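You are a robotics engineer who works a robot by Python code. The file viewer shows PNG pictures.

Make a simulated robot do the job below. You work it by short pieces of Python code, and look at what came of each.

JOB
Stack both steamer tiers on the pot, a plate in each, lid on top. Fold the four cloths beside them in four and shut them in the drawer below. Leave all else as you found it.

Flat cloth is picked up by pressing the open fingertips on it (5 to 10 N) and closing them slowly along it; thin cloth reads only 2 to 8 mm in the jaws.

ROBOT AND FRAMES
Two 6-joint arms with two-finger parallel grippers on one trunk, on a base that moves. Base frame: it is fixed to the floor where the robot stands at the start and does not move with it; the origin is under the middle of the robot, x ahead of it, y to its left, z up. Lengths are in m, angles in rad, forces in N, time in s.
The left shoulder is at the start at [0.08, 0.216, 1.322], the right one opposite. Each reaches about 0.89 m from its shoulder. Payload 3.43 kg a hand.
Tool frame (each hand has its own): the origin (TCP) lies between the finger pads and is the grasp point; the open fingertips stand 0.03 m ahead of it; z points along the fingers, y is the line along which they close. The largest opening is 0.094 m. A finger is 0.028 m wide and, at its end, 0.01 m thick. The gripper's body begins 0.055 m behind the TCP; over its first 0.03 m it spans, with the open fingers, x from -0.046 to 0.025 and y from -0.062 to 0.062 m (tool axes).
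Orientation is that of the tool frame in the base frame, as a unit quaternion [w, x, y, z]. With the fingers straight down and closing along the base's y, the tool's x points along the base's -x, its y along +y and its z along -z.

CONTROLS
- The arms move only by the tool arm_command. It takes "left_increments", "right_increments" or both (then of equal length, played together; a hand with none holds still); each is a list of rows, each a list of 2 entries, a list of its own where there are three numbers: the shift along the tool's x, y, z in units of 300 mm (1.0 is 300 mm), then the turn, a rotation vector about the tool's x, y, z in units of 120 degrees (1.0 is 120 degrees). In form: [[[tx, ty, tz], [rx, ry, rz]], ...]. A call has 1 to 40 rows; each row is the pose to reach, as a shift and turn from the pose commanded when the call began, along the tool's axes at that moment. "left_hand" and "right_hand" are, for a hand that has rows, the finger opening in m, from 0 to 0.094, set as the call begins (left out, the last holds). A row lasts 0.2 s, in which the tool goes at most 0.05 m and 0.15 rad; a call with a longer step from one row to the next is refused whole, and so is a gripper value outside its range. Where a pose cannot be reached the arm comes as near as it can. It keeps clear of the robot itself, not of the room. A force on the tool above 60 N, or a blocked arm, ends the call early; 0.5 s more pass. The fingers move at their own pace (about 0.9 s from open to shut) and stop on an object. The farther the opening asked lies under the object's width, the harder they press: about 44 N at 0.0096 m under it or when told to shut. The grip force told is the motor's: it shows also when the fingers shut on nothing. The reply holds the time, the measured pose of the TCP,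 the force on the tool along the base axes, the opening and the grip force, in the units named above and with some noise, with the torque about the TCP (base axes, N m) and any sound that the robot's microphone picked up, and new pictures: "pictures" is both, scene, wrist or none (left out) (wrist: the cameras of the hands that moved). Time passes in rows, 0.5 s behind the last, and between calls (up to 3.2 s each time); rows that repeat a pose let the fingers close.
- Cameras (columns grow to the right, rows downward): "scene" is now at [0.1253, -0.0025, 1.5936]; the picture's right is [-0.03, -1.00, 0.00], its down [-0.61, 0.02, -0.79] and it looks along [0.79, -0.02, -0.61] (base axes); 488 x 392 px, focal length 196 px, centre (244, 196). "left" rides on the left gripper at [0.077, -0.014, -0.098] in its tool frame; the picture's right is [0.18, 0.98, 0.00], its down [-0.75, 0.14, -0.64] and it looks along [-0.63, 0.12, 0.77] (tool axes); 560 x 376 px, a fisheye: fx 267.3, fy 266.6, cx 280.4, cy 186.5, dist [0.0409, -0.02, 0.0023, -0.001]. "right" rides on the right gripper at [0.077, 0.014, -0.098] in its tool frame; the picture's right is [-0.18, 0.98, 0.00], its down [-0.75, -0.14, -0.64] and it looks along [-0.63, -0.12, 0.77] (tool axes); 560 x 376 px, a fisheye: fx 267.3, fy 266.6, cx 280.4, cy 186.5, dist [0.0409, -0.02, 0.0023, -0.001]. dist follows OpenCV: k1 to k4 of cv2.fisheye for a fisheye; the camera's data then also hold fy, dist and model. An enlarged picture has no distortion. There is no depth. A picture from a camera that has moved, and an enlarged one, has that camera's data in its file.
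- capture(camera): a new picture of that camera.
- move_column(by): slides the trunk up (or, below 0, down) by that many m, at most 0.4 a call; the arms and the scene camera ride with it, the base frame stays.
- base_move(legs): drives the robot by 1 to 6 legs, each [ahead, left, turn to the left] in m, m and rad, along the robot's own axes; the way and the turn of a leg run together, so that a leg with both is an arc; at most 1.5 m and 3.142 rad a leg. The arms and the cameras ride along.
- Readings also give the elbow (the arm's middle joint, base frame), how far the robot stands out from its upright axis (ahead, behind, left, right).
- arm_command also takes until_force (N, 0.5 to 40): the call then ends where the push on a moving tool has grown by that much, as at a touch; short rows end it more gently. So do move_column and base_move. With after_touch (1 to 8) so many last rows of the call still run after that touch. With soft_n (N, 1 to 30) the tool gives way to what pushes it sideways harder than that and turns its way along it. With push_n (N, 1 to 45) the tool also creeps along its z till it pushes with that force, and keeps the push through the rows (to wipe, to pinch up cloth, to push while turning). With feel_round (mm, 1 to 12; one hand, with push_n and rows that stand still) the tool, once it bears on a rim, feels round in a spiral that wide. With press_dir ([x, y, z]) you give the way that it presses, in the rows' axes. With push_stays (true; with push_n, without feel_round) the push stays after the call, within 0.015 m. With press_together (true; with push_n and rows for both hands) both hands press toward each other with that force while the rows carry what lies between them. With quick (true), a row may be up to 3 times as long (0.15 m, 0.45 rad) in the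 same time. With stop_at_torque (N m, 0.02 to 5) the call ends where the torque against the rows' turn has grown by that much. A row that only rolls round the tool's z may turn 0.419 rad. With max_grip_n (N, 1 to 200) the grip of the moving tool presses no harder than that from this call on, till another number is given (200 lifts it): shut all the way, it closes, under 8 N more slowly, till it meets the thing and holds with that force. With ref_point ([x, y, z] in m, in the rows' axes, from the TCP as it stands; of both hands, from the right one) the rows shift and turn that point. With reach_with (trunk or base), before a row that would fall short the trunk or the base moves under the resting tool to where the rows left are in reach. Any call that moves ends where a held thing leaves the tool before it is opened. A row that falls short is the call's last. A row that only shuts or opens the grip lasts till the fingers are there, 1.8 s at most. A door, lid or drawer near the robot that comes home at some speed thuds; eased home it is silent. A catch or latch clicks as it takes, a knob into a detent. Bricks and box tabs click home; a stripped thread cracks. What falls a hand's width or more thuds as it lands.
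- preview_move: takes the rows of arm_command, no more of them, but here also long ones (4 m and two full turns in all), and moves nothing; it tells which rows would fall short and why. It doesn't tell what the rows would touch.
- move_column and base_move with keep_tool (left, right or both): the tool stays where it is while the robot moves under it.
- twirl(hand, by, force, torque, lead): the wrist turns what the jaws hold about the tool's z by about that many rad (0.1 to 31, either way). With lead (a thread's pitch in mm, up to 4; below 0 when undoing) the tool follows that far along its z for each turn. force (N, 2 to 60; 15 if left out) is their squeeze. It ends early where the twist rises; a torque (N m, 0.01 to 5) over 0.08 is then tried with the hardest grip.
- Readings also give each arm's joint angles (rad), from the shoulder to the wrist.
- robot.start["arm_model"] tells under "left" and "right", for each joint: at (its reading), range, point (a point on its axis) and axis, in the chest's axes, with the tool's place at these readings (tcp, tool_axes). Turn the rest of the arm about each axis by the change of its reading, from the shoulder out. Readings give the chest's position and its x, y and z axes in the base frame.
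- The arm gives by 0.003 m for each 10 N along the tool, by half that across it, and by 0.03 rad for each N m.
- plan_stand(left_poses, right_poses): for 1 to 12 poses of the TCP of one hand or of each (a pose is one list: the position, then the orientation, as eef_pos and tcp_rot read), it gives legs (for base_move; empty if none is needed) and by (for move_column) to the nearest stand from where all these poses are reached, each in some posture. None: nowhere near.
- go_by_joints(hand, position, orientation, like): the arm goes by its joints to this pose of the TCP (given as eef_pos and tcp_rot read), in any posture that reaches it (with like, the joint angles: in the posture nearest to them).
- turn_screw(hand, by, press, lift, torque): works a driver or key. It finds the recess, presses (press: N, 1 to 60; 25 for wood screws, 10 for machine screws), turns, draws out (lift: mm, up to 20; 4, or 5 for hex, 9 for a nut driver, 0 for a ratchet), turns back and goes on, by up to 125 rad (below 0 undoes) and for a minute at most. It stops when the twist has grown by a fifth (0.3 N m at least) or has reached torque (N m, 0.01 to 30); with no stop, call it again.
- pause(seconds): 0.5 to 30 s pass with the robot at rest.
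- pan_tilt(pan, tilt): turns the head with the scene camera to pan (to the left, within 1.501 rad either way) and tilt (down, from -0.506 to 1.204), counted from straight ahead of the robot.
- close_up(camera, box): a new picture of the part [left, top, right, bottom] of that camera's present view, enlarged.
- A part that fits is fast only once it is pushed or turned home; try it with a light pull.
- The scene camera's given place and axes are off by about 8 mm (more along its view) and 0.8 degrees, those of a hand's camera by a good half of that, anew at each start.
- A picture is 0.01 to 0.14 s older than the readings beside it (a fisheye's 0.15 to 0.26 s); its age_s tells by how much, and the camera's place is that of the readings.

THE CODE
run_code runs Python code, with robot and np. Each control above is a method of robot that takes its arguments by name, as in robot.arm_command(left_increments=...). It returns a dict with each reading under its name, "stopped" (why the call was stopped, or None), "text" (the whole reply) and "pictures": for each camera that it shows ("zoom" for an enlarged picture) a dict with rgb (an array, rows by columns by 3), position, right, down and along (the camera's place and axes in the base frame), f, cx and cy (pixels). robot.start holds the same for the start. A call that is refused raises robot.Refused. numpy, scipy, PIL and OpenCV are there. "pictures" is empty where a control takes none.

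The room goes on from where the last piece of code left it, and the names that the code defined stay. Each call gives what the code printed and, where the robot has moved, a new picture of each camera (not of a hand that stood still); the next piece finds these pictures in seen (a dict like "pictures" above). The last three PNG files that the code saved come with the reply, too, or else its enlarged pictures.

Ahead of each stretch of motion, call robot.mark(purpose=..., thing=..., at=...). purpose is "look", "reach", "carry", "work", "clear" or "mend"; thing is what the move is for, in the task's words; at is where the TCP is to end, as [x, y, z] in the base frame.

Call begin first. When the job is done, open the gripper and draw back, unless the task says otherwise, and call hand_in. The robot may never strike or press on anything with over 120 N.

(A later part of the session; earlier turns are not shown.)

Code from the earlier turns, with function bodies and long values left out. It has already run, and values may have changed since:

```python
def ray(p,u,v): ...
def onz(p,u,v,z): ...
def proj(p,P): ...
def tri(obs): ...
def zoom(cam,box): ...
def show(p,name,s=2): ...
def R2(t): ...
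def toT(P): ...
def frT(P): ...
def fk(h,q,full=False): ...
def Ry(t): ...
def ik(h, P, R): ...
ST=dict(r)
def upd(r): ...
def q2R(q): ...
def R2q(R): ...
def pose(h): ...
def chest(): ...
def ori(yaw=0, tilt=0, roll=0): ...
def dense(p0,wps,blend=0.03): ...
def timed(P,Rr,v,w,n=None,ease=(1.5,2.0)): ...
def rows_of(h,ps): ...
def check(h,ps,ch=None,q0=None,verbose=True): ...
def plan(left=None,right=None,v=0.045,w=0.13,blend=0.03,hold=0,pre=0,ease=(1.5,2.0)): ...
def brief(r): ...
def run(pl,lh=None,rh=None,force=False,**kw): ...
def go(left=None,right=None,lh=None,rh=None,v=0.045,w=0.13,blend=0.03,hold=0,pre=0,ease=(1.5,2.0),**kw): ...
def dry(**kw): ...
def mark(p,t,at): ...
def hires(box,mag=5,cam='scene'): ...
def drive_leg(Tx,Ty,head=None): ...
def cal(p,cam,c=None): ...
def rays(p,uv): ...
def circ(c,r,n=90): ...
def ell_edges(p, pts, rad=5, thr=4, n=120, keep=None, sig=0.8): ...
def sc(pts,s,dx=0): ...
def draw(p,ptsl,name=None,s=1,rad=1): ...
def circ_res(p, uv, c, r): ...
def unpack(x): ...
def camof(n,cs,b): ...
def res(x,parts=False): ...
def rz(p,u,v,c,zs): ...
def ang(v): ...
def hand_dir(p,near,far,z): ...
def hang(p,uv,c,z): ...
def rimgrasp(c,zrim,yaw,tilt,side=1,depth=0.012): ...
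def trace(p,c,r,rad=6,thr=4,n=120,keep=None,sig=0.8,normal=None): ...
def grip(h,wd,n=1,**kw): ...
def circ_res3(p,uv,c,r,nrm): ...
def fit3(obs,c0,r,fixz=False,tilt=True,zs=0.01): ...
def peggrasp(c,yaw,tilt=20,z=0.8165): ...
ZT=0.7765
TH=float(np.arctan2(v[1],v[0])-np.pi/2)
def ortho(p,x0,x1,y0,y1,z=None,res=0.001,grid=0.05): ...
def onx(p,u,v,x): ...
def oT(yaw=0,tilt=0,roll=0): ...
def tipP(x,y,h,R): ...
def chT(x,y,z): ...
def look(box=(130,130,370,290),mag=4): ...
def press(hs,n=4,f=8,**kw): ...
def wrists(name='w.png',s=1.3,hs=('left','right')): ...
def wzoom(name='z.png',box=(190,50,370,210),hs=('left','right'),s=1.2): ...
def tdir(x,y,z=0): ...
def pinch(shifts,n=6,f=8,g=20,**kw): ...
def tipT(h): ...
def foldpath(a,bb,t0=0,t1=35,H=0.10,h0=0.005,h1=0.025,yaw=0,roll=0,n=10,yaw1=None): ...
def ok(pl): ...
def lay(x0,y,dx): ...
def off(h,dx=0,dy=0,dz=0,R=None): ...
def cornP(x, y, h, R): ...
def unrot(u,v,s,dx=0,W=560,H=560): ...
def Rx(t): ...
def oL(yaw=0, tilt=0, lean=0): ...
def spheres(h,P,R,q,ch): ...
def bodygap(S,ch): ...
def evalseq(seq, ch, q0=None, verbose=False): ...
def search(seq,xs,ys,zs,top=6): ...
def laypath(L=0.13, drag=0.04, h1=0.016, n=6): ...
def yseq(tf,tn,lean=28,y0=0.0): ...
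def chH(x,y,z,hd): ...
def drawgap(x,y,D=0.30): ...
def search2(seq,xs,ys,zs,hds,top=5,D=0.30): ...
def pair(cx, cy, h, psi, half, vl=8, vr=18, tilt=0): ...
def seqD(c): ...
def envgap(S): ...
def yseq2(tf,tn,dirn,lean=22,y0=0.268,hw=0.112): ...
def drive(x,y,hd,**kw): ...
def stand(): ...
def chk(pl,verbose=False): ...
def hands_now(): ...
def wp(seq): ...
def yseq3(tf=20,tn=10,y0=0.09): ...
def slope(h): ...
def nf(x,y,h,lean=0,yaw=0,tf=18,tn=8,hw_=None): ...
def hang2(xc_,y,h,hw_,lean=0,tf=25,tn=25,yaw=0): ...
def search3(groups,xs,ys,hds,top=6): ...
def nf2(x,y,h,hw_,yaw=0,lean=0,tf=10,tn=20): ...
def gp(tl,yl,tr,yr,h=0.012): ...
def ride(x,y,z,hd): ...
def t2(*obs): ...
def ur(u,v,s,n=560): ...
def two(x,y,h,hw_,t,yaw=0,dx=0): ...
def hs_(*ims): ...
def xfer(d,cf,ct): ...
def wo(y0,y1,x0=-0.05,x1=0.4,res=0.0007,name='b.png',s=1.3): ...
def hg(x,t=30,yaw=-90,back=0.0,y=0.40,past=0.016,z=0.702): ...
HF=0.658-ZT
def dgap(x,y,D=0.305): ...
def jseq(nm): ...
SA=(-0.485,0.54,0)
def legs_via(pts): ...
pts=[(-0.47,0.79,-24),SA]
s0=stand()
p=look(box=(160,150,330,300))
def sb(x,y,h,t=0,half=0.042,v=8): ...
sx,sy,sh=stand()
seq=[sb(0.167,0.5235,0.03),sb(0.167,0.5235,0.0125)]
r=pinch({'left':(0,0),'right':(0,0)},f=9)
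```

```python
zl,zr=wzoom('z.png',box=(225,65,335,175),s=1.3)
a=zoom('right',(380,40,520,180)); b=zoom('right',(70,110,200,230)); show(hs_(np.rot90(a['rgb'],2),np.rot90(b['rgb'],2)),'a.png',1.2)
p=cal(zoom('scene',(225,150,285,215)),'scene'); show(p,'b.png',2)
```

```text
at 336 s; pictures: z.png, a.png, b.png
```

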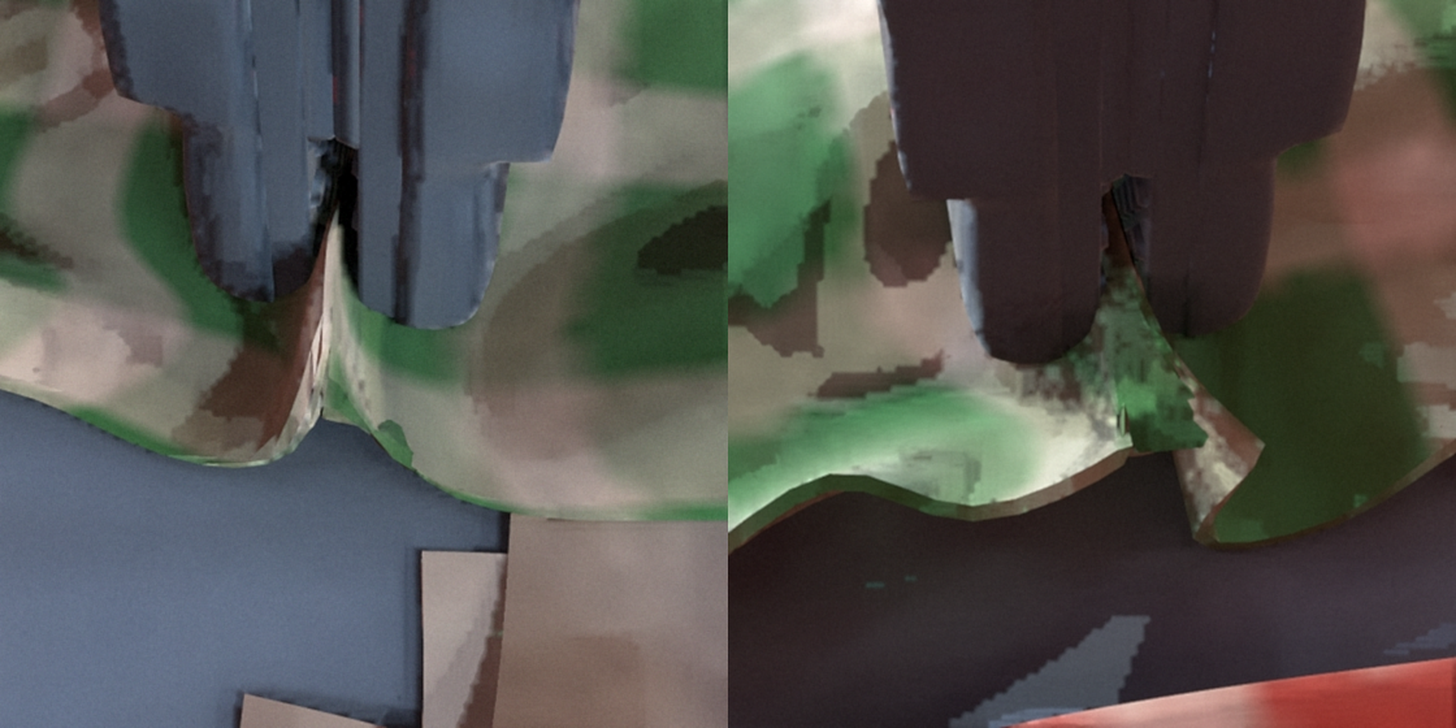

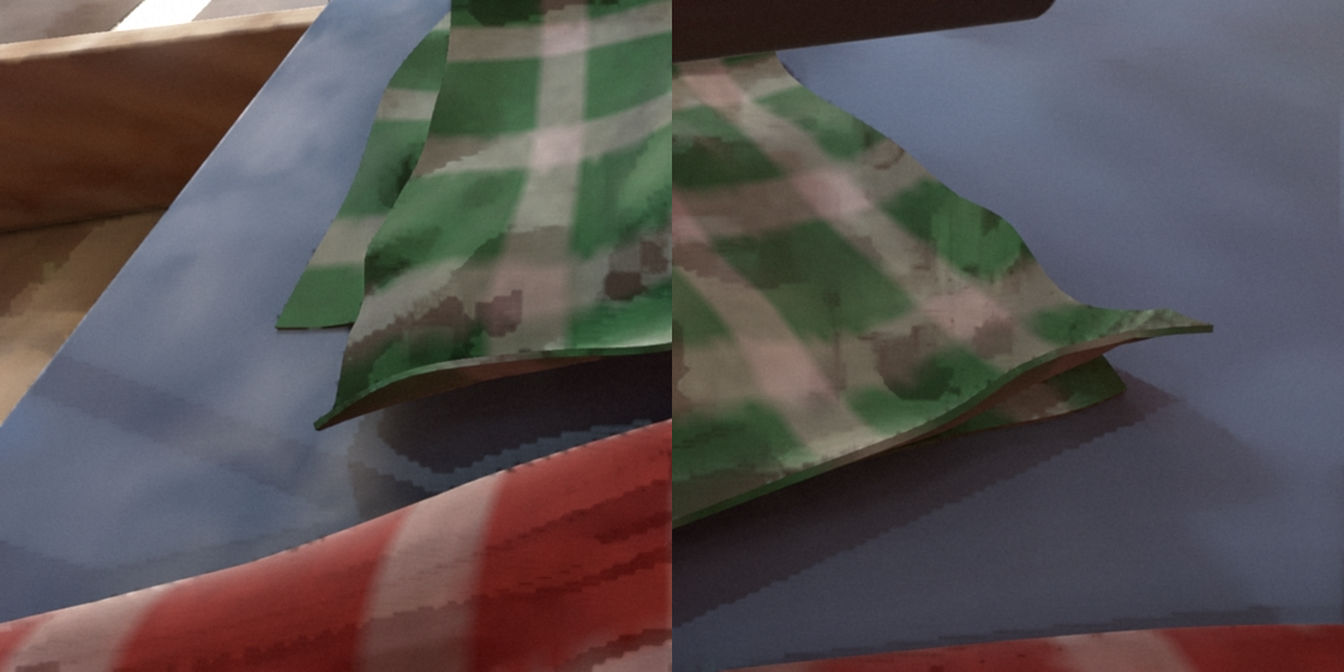

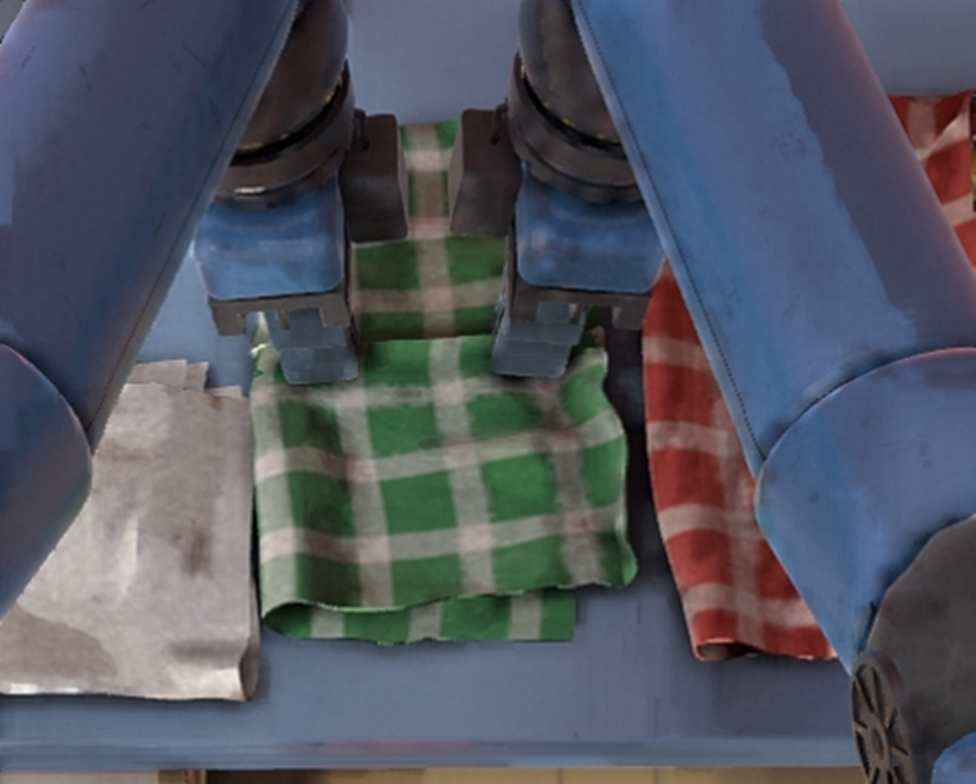

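```python
a_=cal(a,'right'); b_=cal(b,'right')
for nm,q,u,v,z in [('bottom near',a_,277,328,0.001),('top near',a_,316,429,0.004),('bottom far',b_,1125-672,385,0.001),('top far',b_,1212-672,328,0.008)]:
    print(nm,np.round(toT(onz(q,*ur(u,v,1.2),ZT+z)),3))
ps=wo(0.42,0.63,0,0.34,0.0004,s=1.1)
```

```text
bottom near [0.038 0.47  0.778]
top near [0.056 0.447 0.78 ]
bottom far [0.292 0.468 0.778]
top far [0.308 0.472 0.784]
at 336 s; pictures: b.png
```

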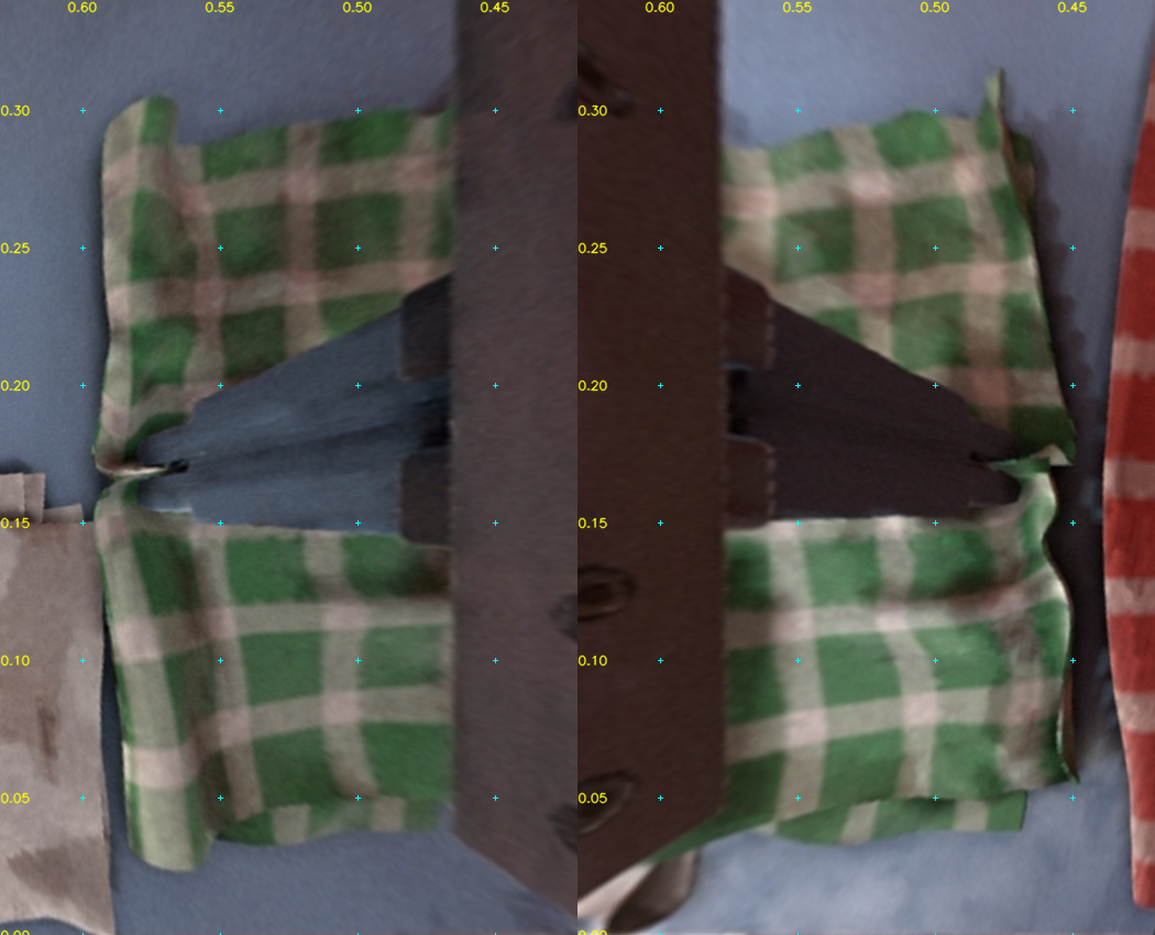

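```python
seq=[sb(0.165,0.5235,0.055,3,half=0.0425)]
r=run(ok(chk(plan(**wp(seq),v=0.015,ease=(2,2)))),lh=0,rh=0,max_grip_n=200)
zl,zr=wzoom('z.png',box=(130,10,430,230),s=1.3)
p=cal(zoom('scene',(225,150,285,215)),'scene'); show(p,'b.png',2)
```

```text
joint margin, arm gap, room gap, body gap [0.39  0.011 0.087 0.074]
left rows 6 min margin 0.434 at 5, max joint step 0.09 end q [-0.28  0.7   0.    0.96  0.12 -1.57 -1.29]
right rows 6 min margin 0.390 at 5, max joint step 0.08 end q [-0.21  0.66  0.    1.04  0.13 -1.62 -1.35]
t=337.2 stopped=None
 left P=[ 1.0704 -0.0749  0.8573] T=[0.1641 0.5693 0.8573] z=[ 0.022 -0.15  -0.988] F=[-0.8, -4.3, 0.5] M=[-0.32, -0.07, -0.15] w=0.0022 g=44.1
 right P=[ 1.0569 -0.1652  0.8554] T=[0.1634 0.478  0.8554] z=[ 0.073  0.138 -0.988] F=[2.4, 5.6, -1.3] M=[0.25, 0.26, -0.19] w=0.0023 g=44.4 
 chest z 1.3254 ["left joints allow a turn about the tool's z of: [1.571, -4.189]", "right joints allow a turn about the tool's z of: [4.363, -1.571]"]
at 337 s; pictures: scene, right, left, z.png, b.png
```

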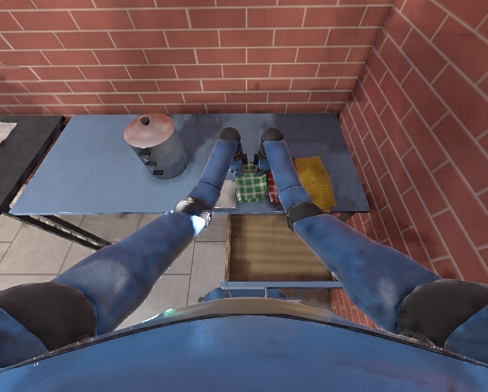

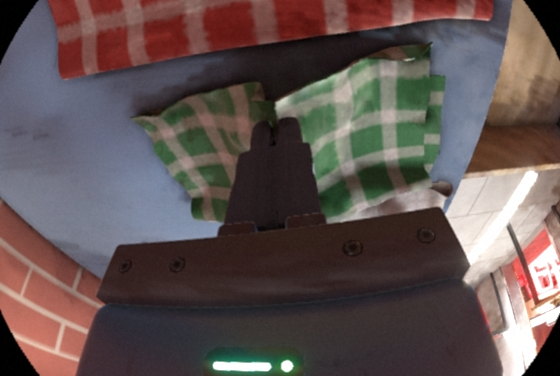

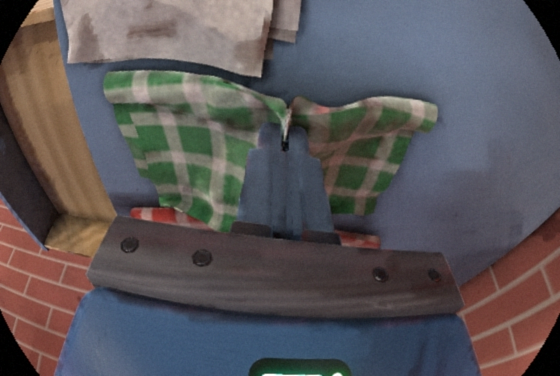

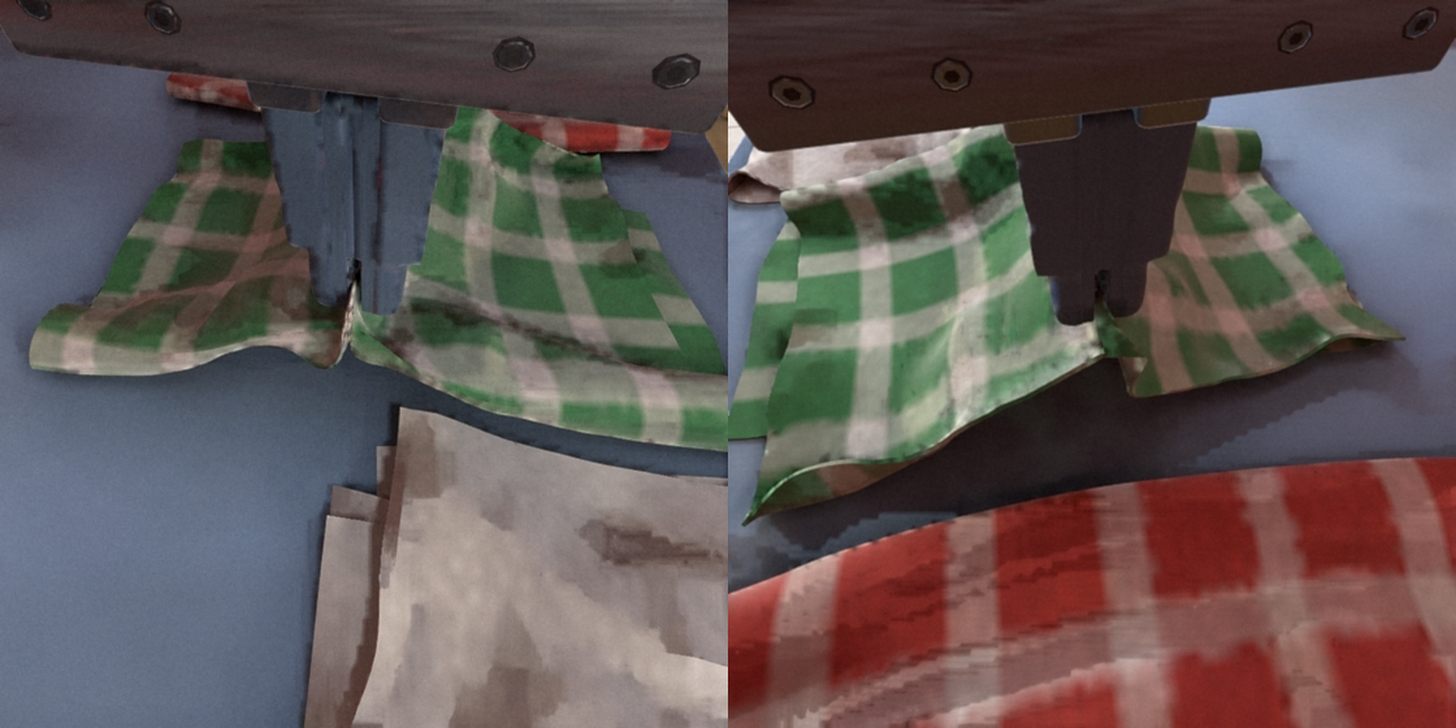

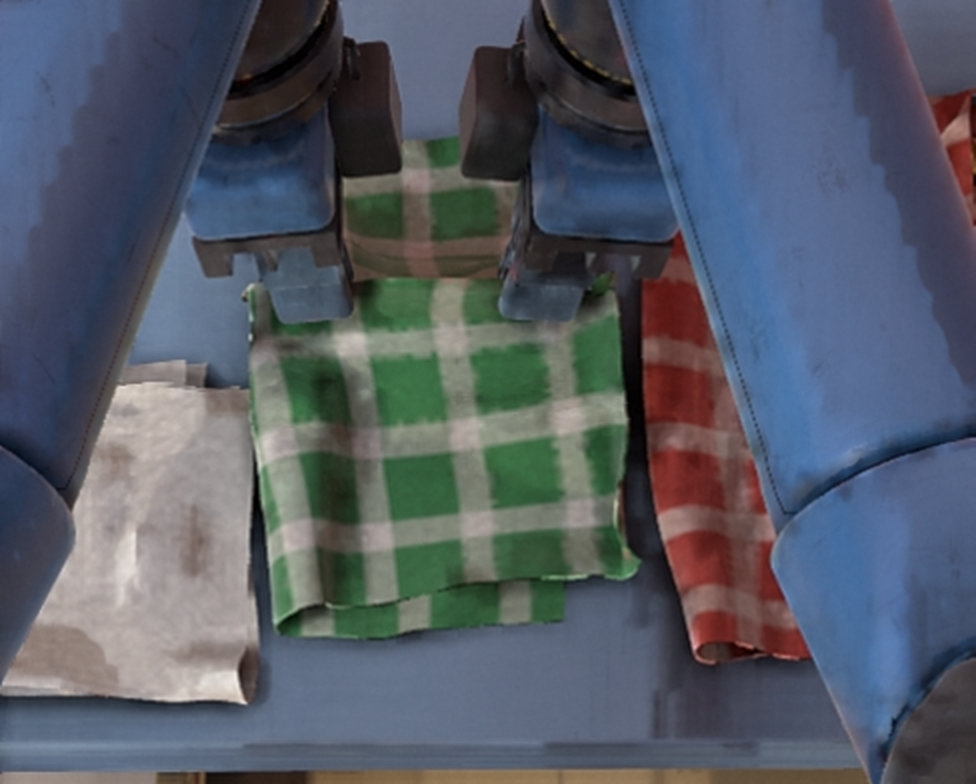

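```python
seq=[sb(0.12,0.522,0.152,10),sb(0.02,0.52,0.148,18),sb(-0.035,0.52,0.12,16),sb(-0.042,0.52,0.045,8)]
sx,sy,sh=stand()
print([np.round(evalseq([d],chH(sx,sy,1.395,sh)),2).tolist() for d in seq])
mark('carry','green cloth',sb(-0.17,0.52,HF+0.02,22)['right'][0])
r=upd(robot.move_column(by=1.395-1.3254))
r=run(ok(chk(plan(**wp(seq),v=0.028,blend=0.03,ease=(1.5,2.5),hold=1))))
wl,wr=wrists()
p=cal(zoom('scene',(200,170,300,290)),'scene'); show(p,'b.png',2)
```

```text
[[0.28, 0.02, 0.2, 0.05], [0.31, 0.02, 0.21, 0.04], [0.34, 0.02, 0.2, 0.04], [0.43, 0.02, 0.13, 0.04]]
joint margin, arm gap, room gap, body gap [0.272 0.016 0.126 0.036]
left rows 14 min margin 0.299 at 3, max joint step 0.21 end q [-0.47  0.04  0.    1.71  0.06 -1.56 -1.11]
right rows 14 min margin 0.272 at 3, max joint step 0.20 end q [-0.34 -0.02  0.    1.77  0.08 -1.58 -1.23]
t=342.8 stopped=None
 left P=[ 0.8626 -0.0489  0.8508] T=[-0.0453  0.5658  0.8508] z=[ 0.126 -0.162 -0.979] F=[-0.7, -6.0, 0.9] M=[-0.34, 0.08, -0.11] w=0.0022 g=43.9
 right P=[ 0.8489 -0.1403  0.8517] T=[-0.046   0.4734  0.8517] z=[ 0.157  0.125 -0.98 ] F=[1.3, 6.1, -0.4] M=[0.35, 0.12, 0.18] w=0.0023 g=44.2 
 chest z 1.3946 ["left joints allow a turn about the tool's z of: [1.745, -4.014]", "right joints allow a turn about the tool's z of: [4.189, -1.745]"]
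at 343 s; pictures: scene, right, left, w.png, b.png
```

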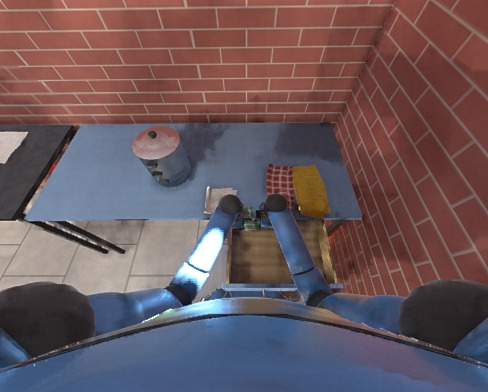

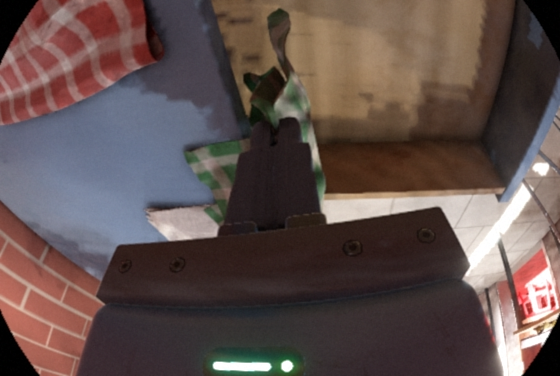

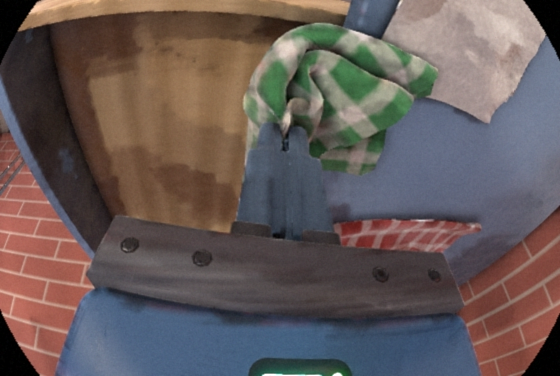

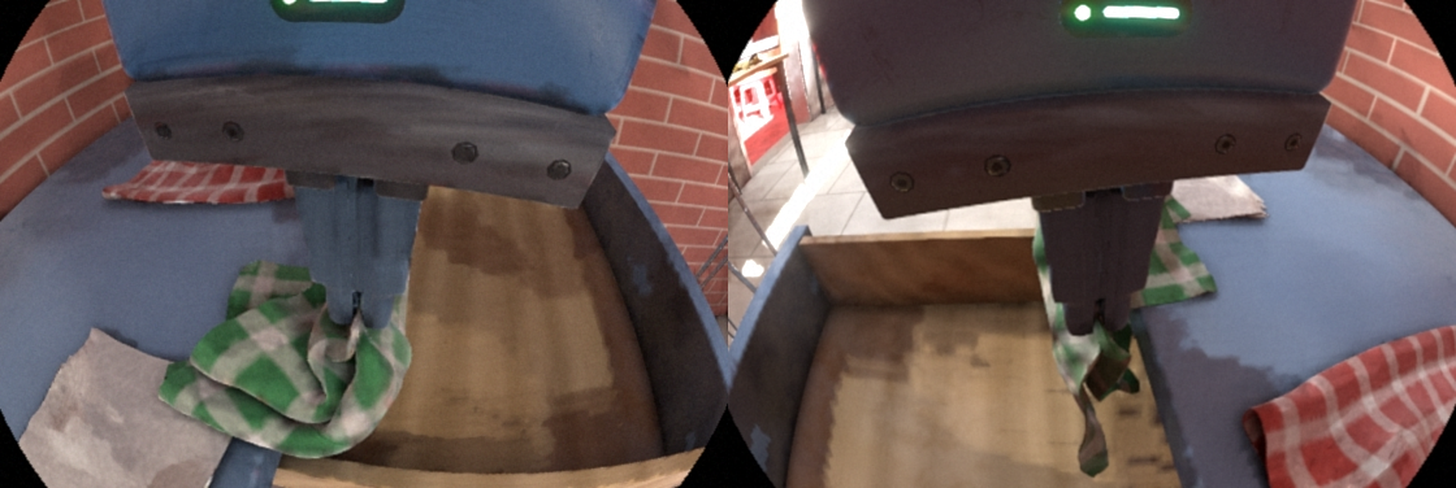

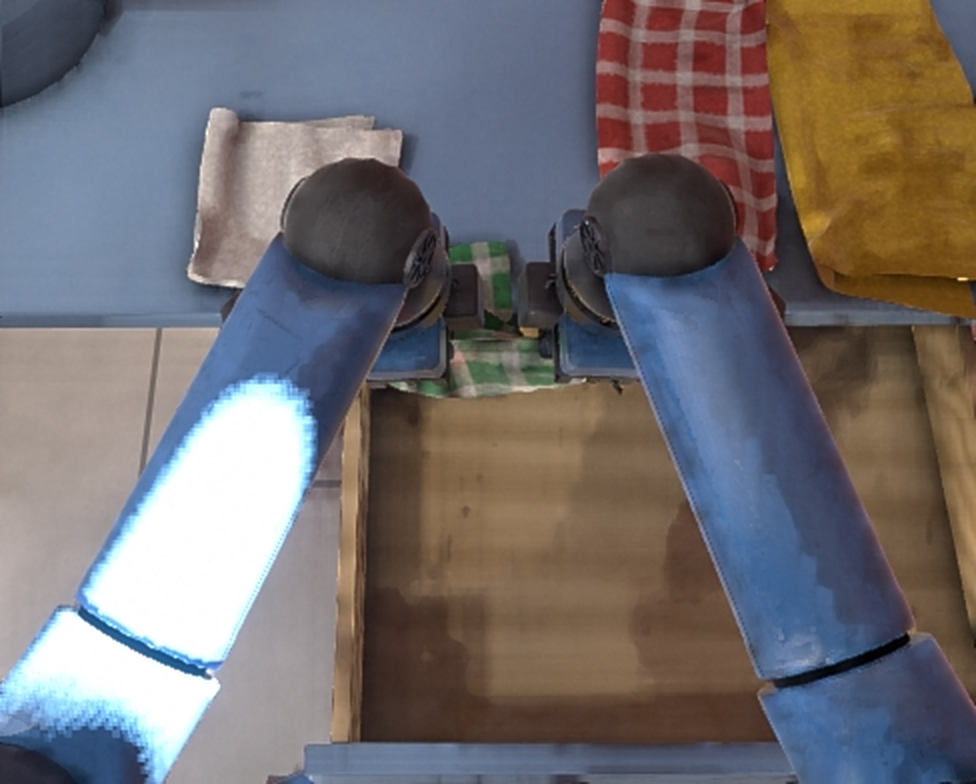

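```python
zl,zr=wzoom('z.png',box=(170,0,450,220),s=1.3)
p=cal(zoom('scene',(232,198,272,238)),'scene'); show(p,'b.png',1.8)
```

```text
at 343 s; pictures: z.png, b.png
```

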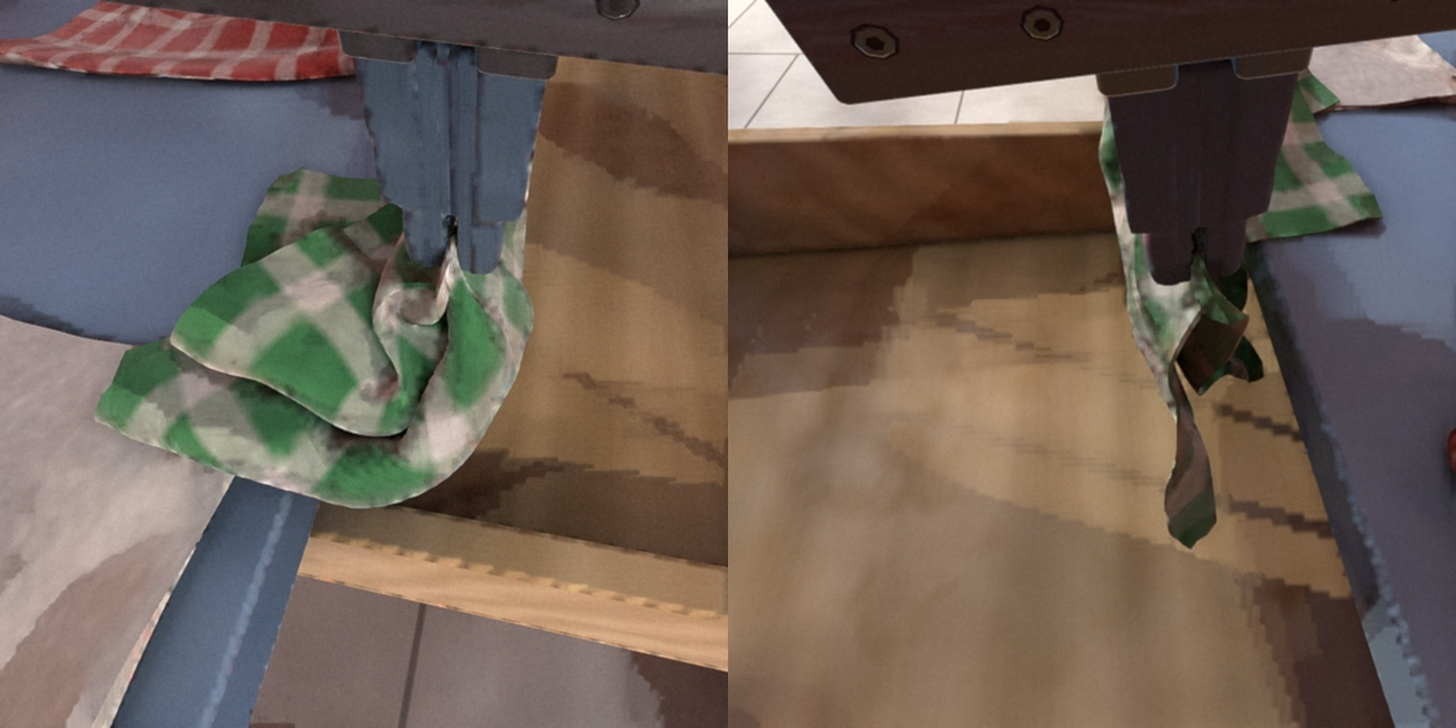

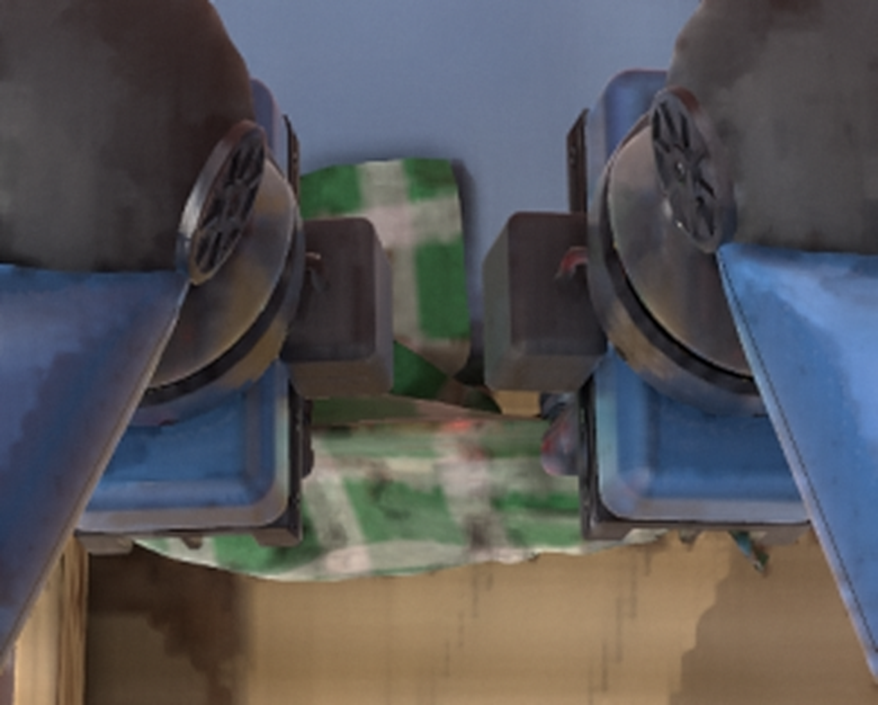

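```python
sx,sy,sh=stand()
seq=[sb(-0.03,0.52,0.12,16),sb(0.03,0.52,0.19,26),sb(0.12,0.52,0.255,30)]
print([np.round(evalseq([d],chest()),2).tolist() for d in seq])
mark('mend','green cloth',seq[-1]['right'][0])
r=run(ok(chk(plan(**wp(seq),v=0.028,blend=0.03,ease=(1.5,2.5),hold=2))))
wl,wr=wrists()
p=cal(zoom('scene',(205,130,295,220)),'scene'); show(p,'b.png',2)
```

```text
[[0.34, 0.02, 0.2, 0.04], [0.34, 0.02, 0.24, 0.04], [0.3, 0.02, 0.24, 0.04]]
joint margin, arm gap, room gap, body gap [0.298 0.016 0.136 0.036]
left rows 14 min margin 0.318 at 9, max joint step 0.08 end q [-0.39  0.37  0.    1.85 -0.06 -1.69 -1.25]
right rows 14 min margin 0.298 at 11, max joint step 0.08 end q [-0.28  0.33  0.    1.92 -0.   -1.71 -1.33]
t=346.3 stopped=None
 left P=[ 1.0121 -0.0701  1.0553] T=[0.1057 0.5658 1.0553] z=[ 0.464 -0.206 -0.862] F=[-1.2, -3.4, 0.7] M=[-0.15, -0.01, -0.18] w=0.0022 g=43.7
 right P=[ 0.9993 -0.1607  1.0564] T=[0.1057 0.4743 1.0564] z=[ 0.502  0.063 -0.863] F=[2.0, 3.5, -0.8] M=[0.02, 0.29, 0.05] w=0.0023 g=43.2 
 chest z 1.3946 ["left joints allow a turn about the tool's z of: [1.745, -4.189]", "right joints allow a turn about the tool's z of: [2.618, -1.571]"]
at 348 s; pictures: scene, right, left, w.png, b.png
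```

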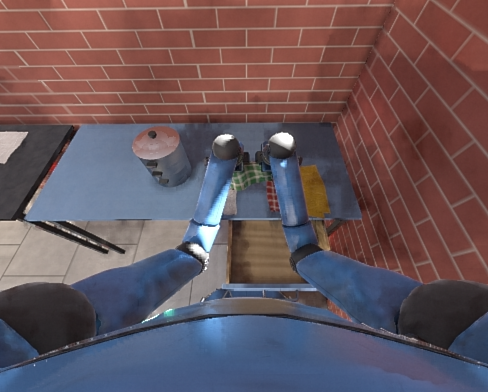

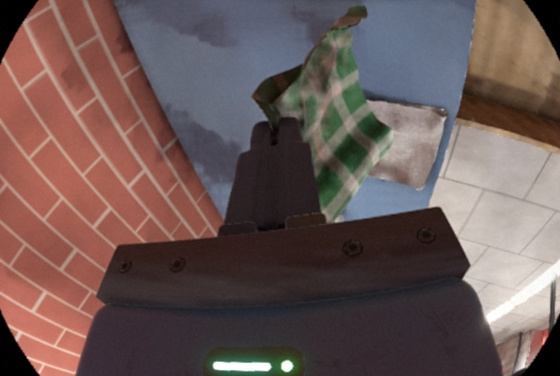

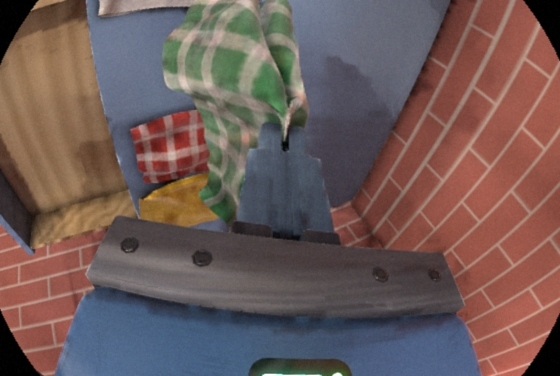

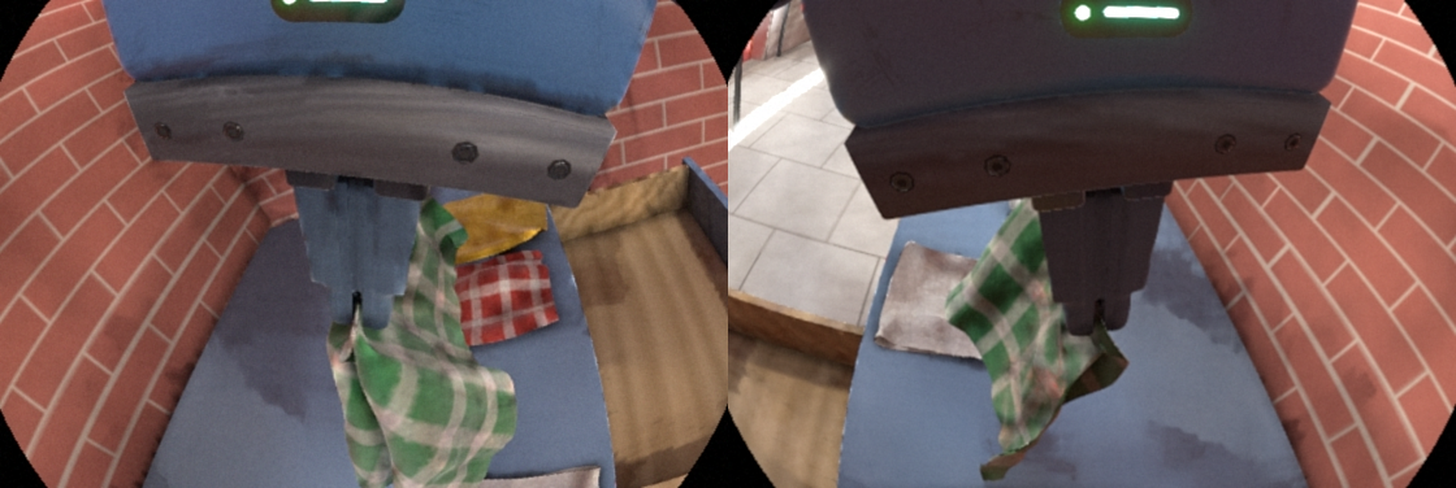

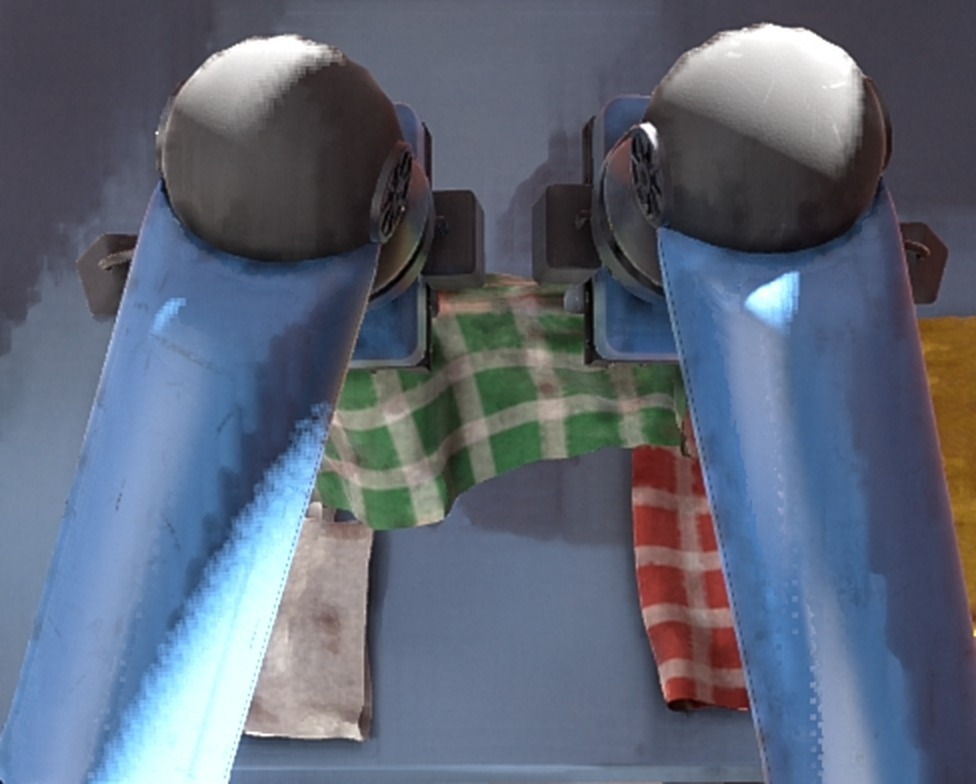

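```python
Rq=[tipP(0.11,0.50,0.30,oL(45,36,-5)),tipP(0.09,0.515,0.335,oT(0,46))]
Lq=[off('left',0,0.02,0.02),tipP(0.10,0.70,0.22,oL(-90,22,15)),tipP(0.07,0.72,0.13,oL(-90,12,25))]
pl=ok(chk(plan(left=Lq,right=Rq,v=0.03,blend=0.03,pre=2,hold=3)))
r=run(pl,lh=0.03)
wl,wr=wrists()
p=cal(zoom('scene',(205,120,305,220)),'scene'); show(p,'b.png',2)
```

```text
joint margin, arm gap, room gap, body gap [0.233 0.015 0.12  0.032]
left rows 19 min margin 0.233 at 9, max joint step 0.05 end q [ 0.13  0.23  0.    1.67  0.46 -1.71 -1.55]
right rows 19 min margin 0.261 at 8, max joint step 0.14 end q [-0.52  0.29  0.    2.14 -0.37 -1.7   0.33]
t=351.9 stopped=None
 left P=[0.9958 0.102  0.934 ] T=[0.0653 0.7339 0.934 ] z=[ 0.149 -0.437 -0.887] F=[2.1, 0.7, 0.8] M=[0.05, 0.1, -0.09] w=0.0302 g=0.0
 right P=[ 0.9679 -0.115   1.1318] T=[0.0682 0.5152 1.1318] z=[ 0.712 -0.106 -0.694] F=[3.5, 1.6, -0.5] M=[0.05, 0.38, -0.22] w=0.0023 g=43.7 
 chest z 1.3946 ["left joints allow a turn about the tool's z of: [1.396, -4.538]", "right joints allow a turn about the tool's z of: [2.618, -3.316]"]
at 353 s; pictures: scene, right, left, w.png, b.png
```

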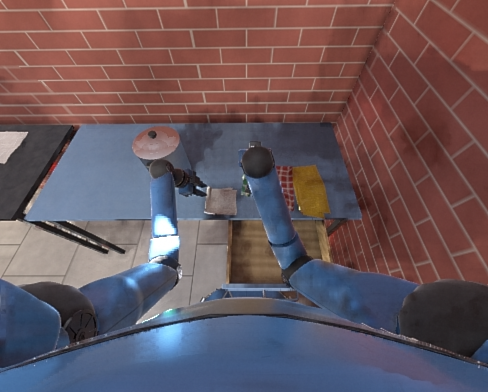

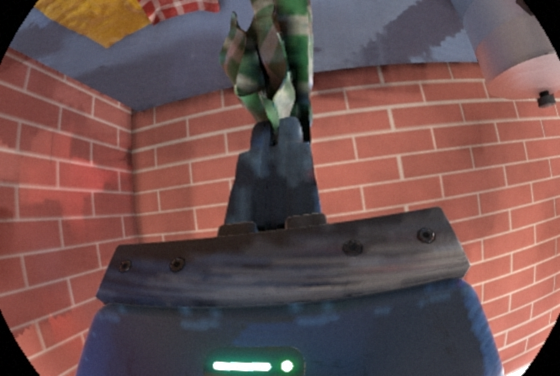

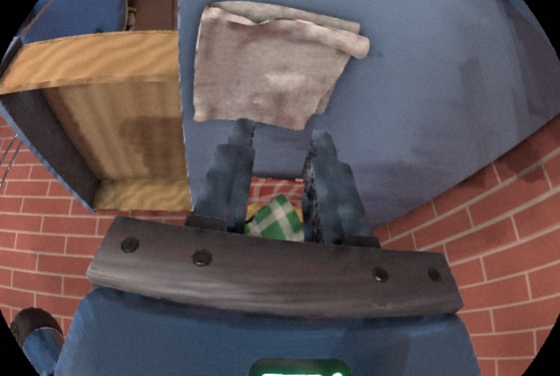

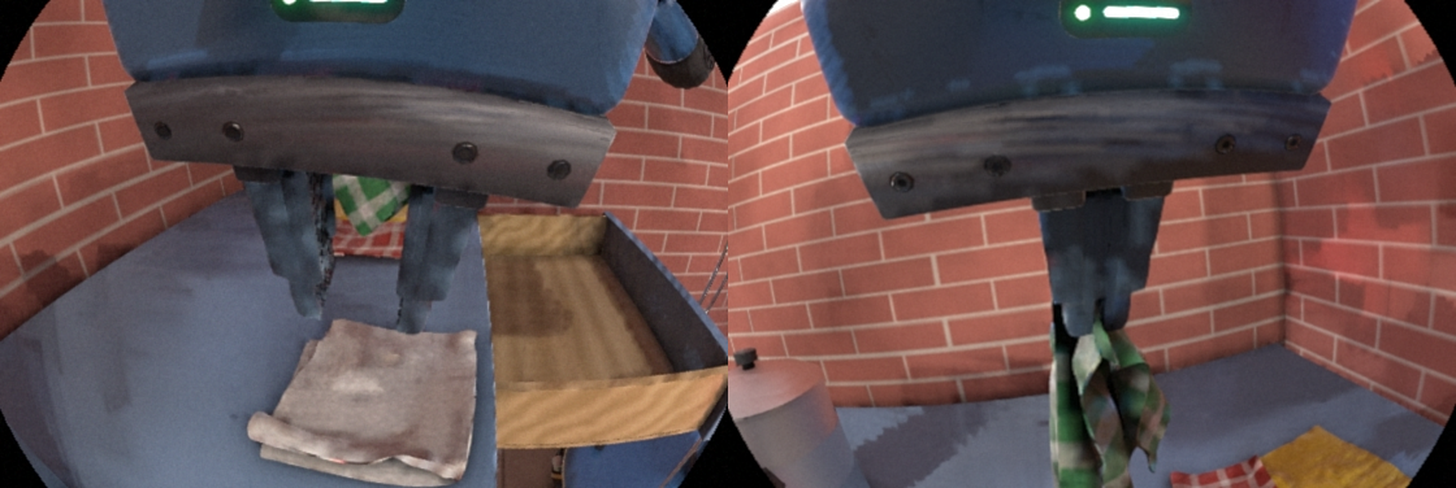

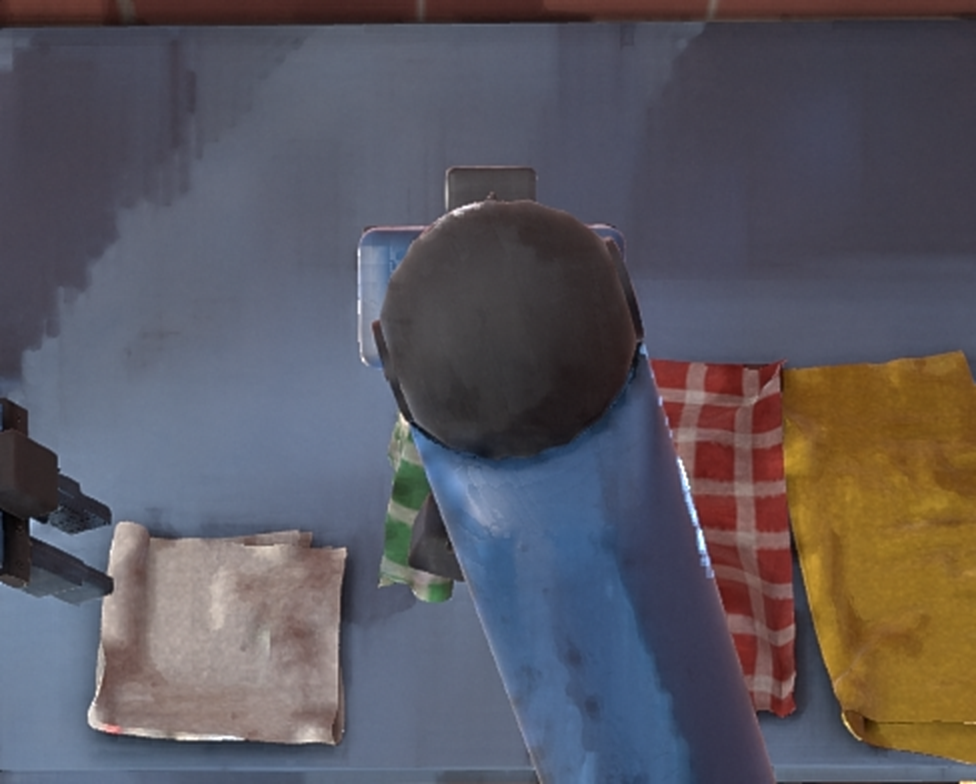

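```python
zl=cal(zoom('left',(225,165,330,255)),'left'); zr=cal(zoom('right',(190,0,350,150)),'right'); zs_=cal(zoom('scene',(232,168,268,204)),'scene')
show(hs_(np.rot90(zl['rgb'],2),np.rot90(zr['rgb'],2)),'z.png',1.25); show(zs_,'b.png',1.6)
```

```text
at 353 s; pictures: z.png, b.png
```

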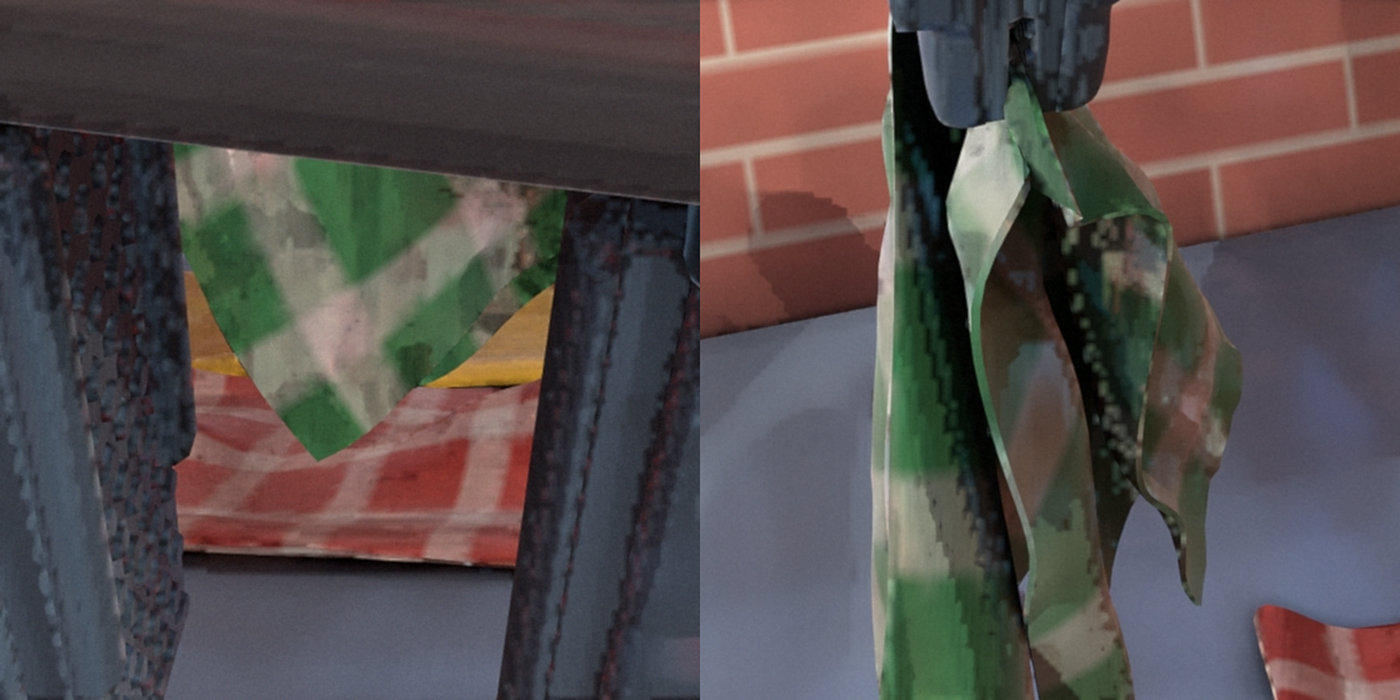

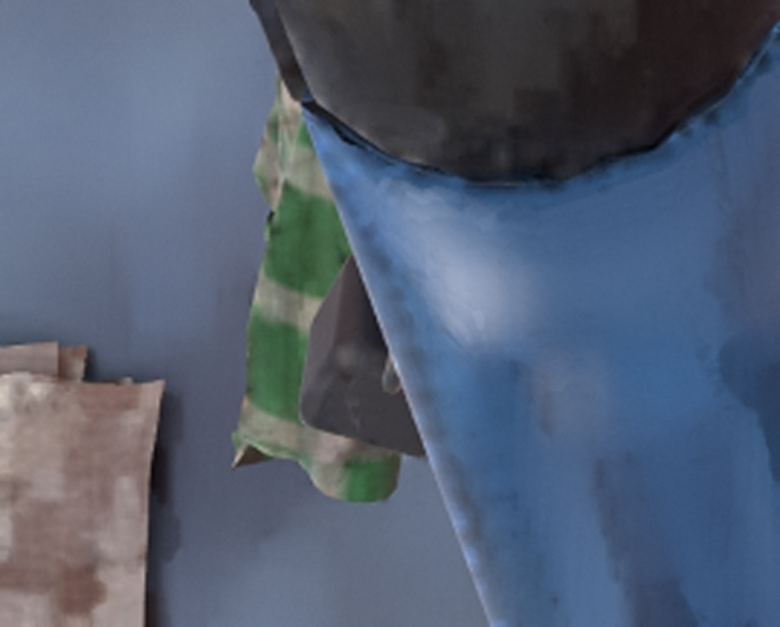

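```python
t2((zl,*ur(318,460,1.25),1),(zs_,233,467,1.6))
Rq=[tipP(0.085,0.512,0.30,oT(0,42)),tipP(0.13,0.512,0.245,oT(0,38)),tipP(0.22,0.512,0.17,oT(0,34)),tipP(0.29,0.512,0.11,oT(0,34))]
print([np.round(evalseq([{'right':d}],chest()),2).tolist() for d in Rq])
r=run(ok(chk(plan(right=Rq,v=0.025,blend=0.02,hold=1))))
ps=wo(0.38,0.66,-0.02,0.34,0.0005,s=1.2)
p=cal(zoom('scene',(215,150,285,220)),'scene'); show(p,'a.png',2)
```

```text
[0.1011 0.5674 0.0789] [0.0216 0.0216]
[[0.32, 9.0, 0.31, 0.03], [0.46, 9.0, 0.27, 0.04], [0.73, 9.0, 0.2, 0.05], [0.42, 9.0, 0.14, 0.08]]
joint margin, arm gap, room gap, body gap [0.292 0.164 0.118 0.033]
right rows 16 min margin 0.314 at 0, max joint step 0.18 end q [-0.31  0.79  0.    0.64 -0.23 -0.87  0.41]
t=356.7 stopped=None
 left P=[0.9958 0.1019 0.934 ] T=[0.0653 0.7338 0.934 ] z=[ 0.149 -0.435 -0.888] F=[2.1, 0.6, 0.9] M=[0.07, 0.08, -0.12] w=0.0302 g=0.0
 right P=[ 1.1712 -0.1485  0.9121] T=[0.2742 0.5106 0.9121] z=[ 0.56  -0.084 -0.824] F=[3.3, 0.9, -0.5] M=[-0.15, 0.6, 0.11] w=0.0023 g=43.8 
 chest z 1.3946 ["right joints allow a turn about the tool's z of: [2.443, -3.316]"]
at 357 s; pictures: scene, right, b.png, a.png
```

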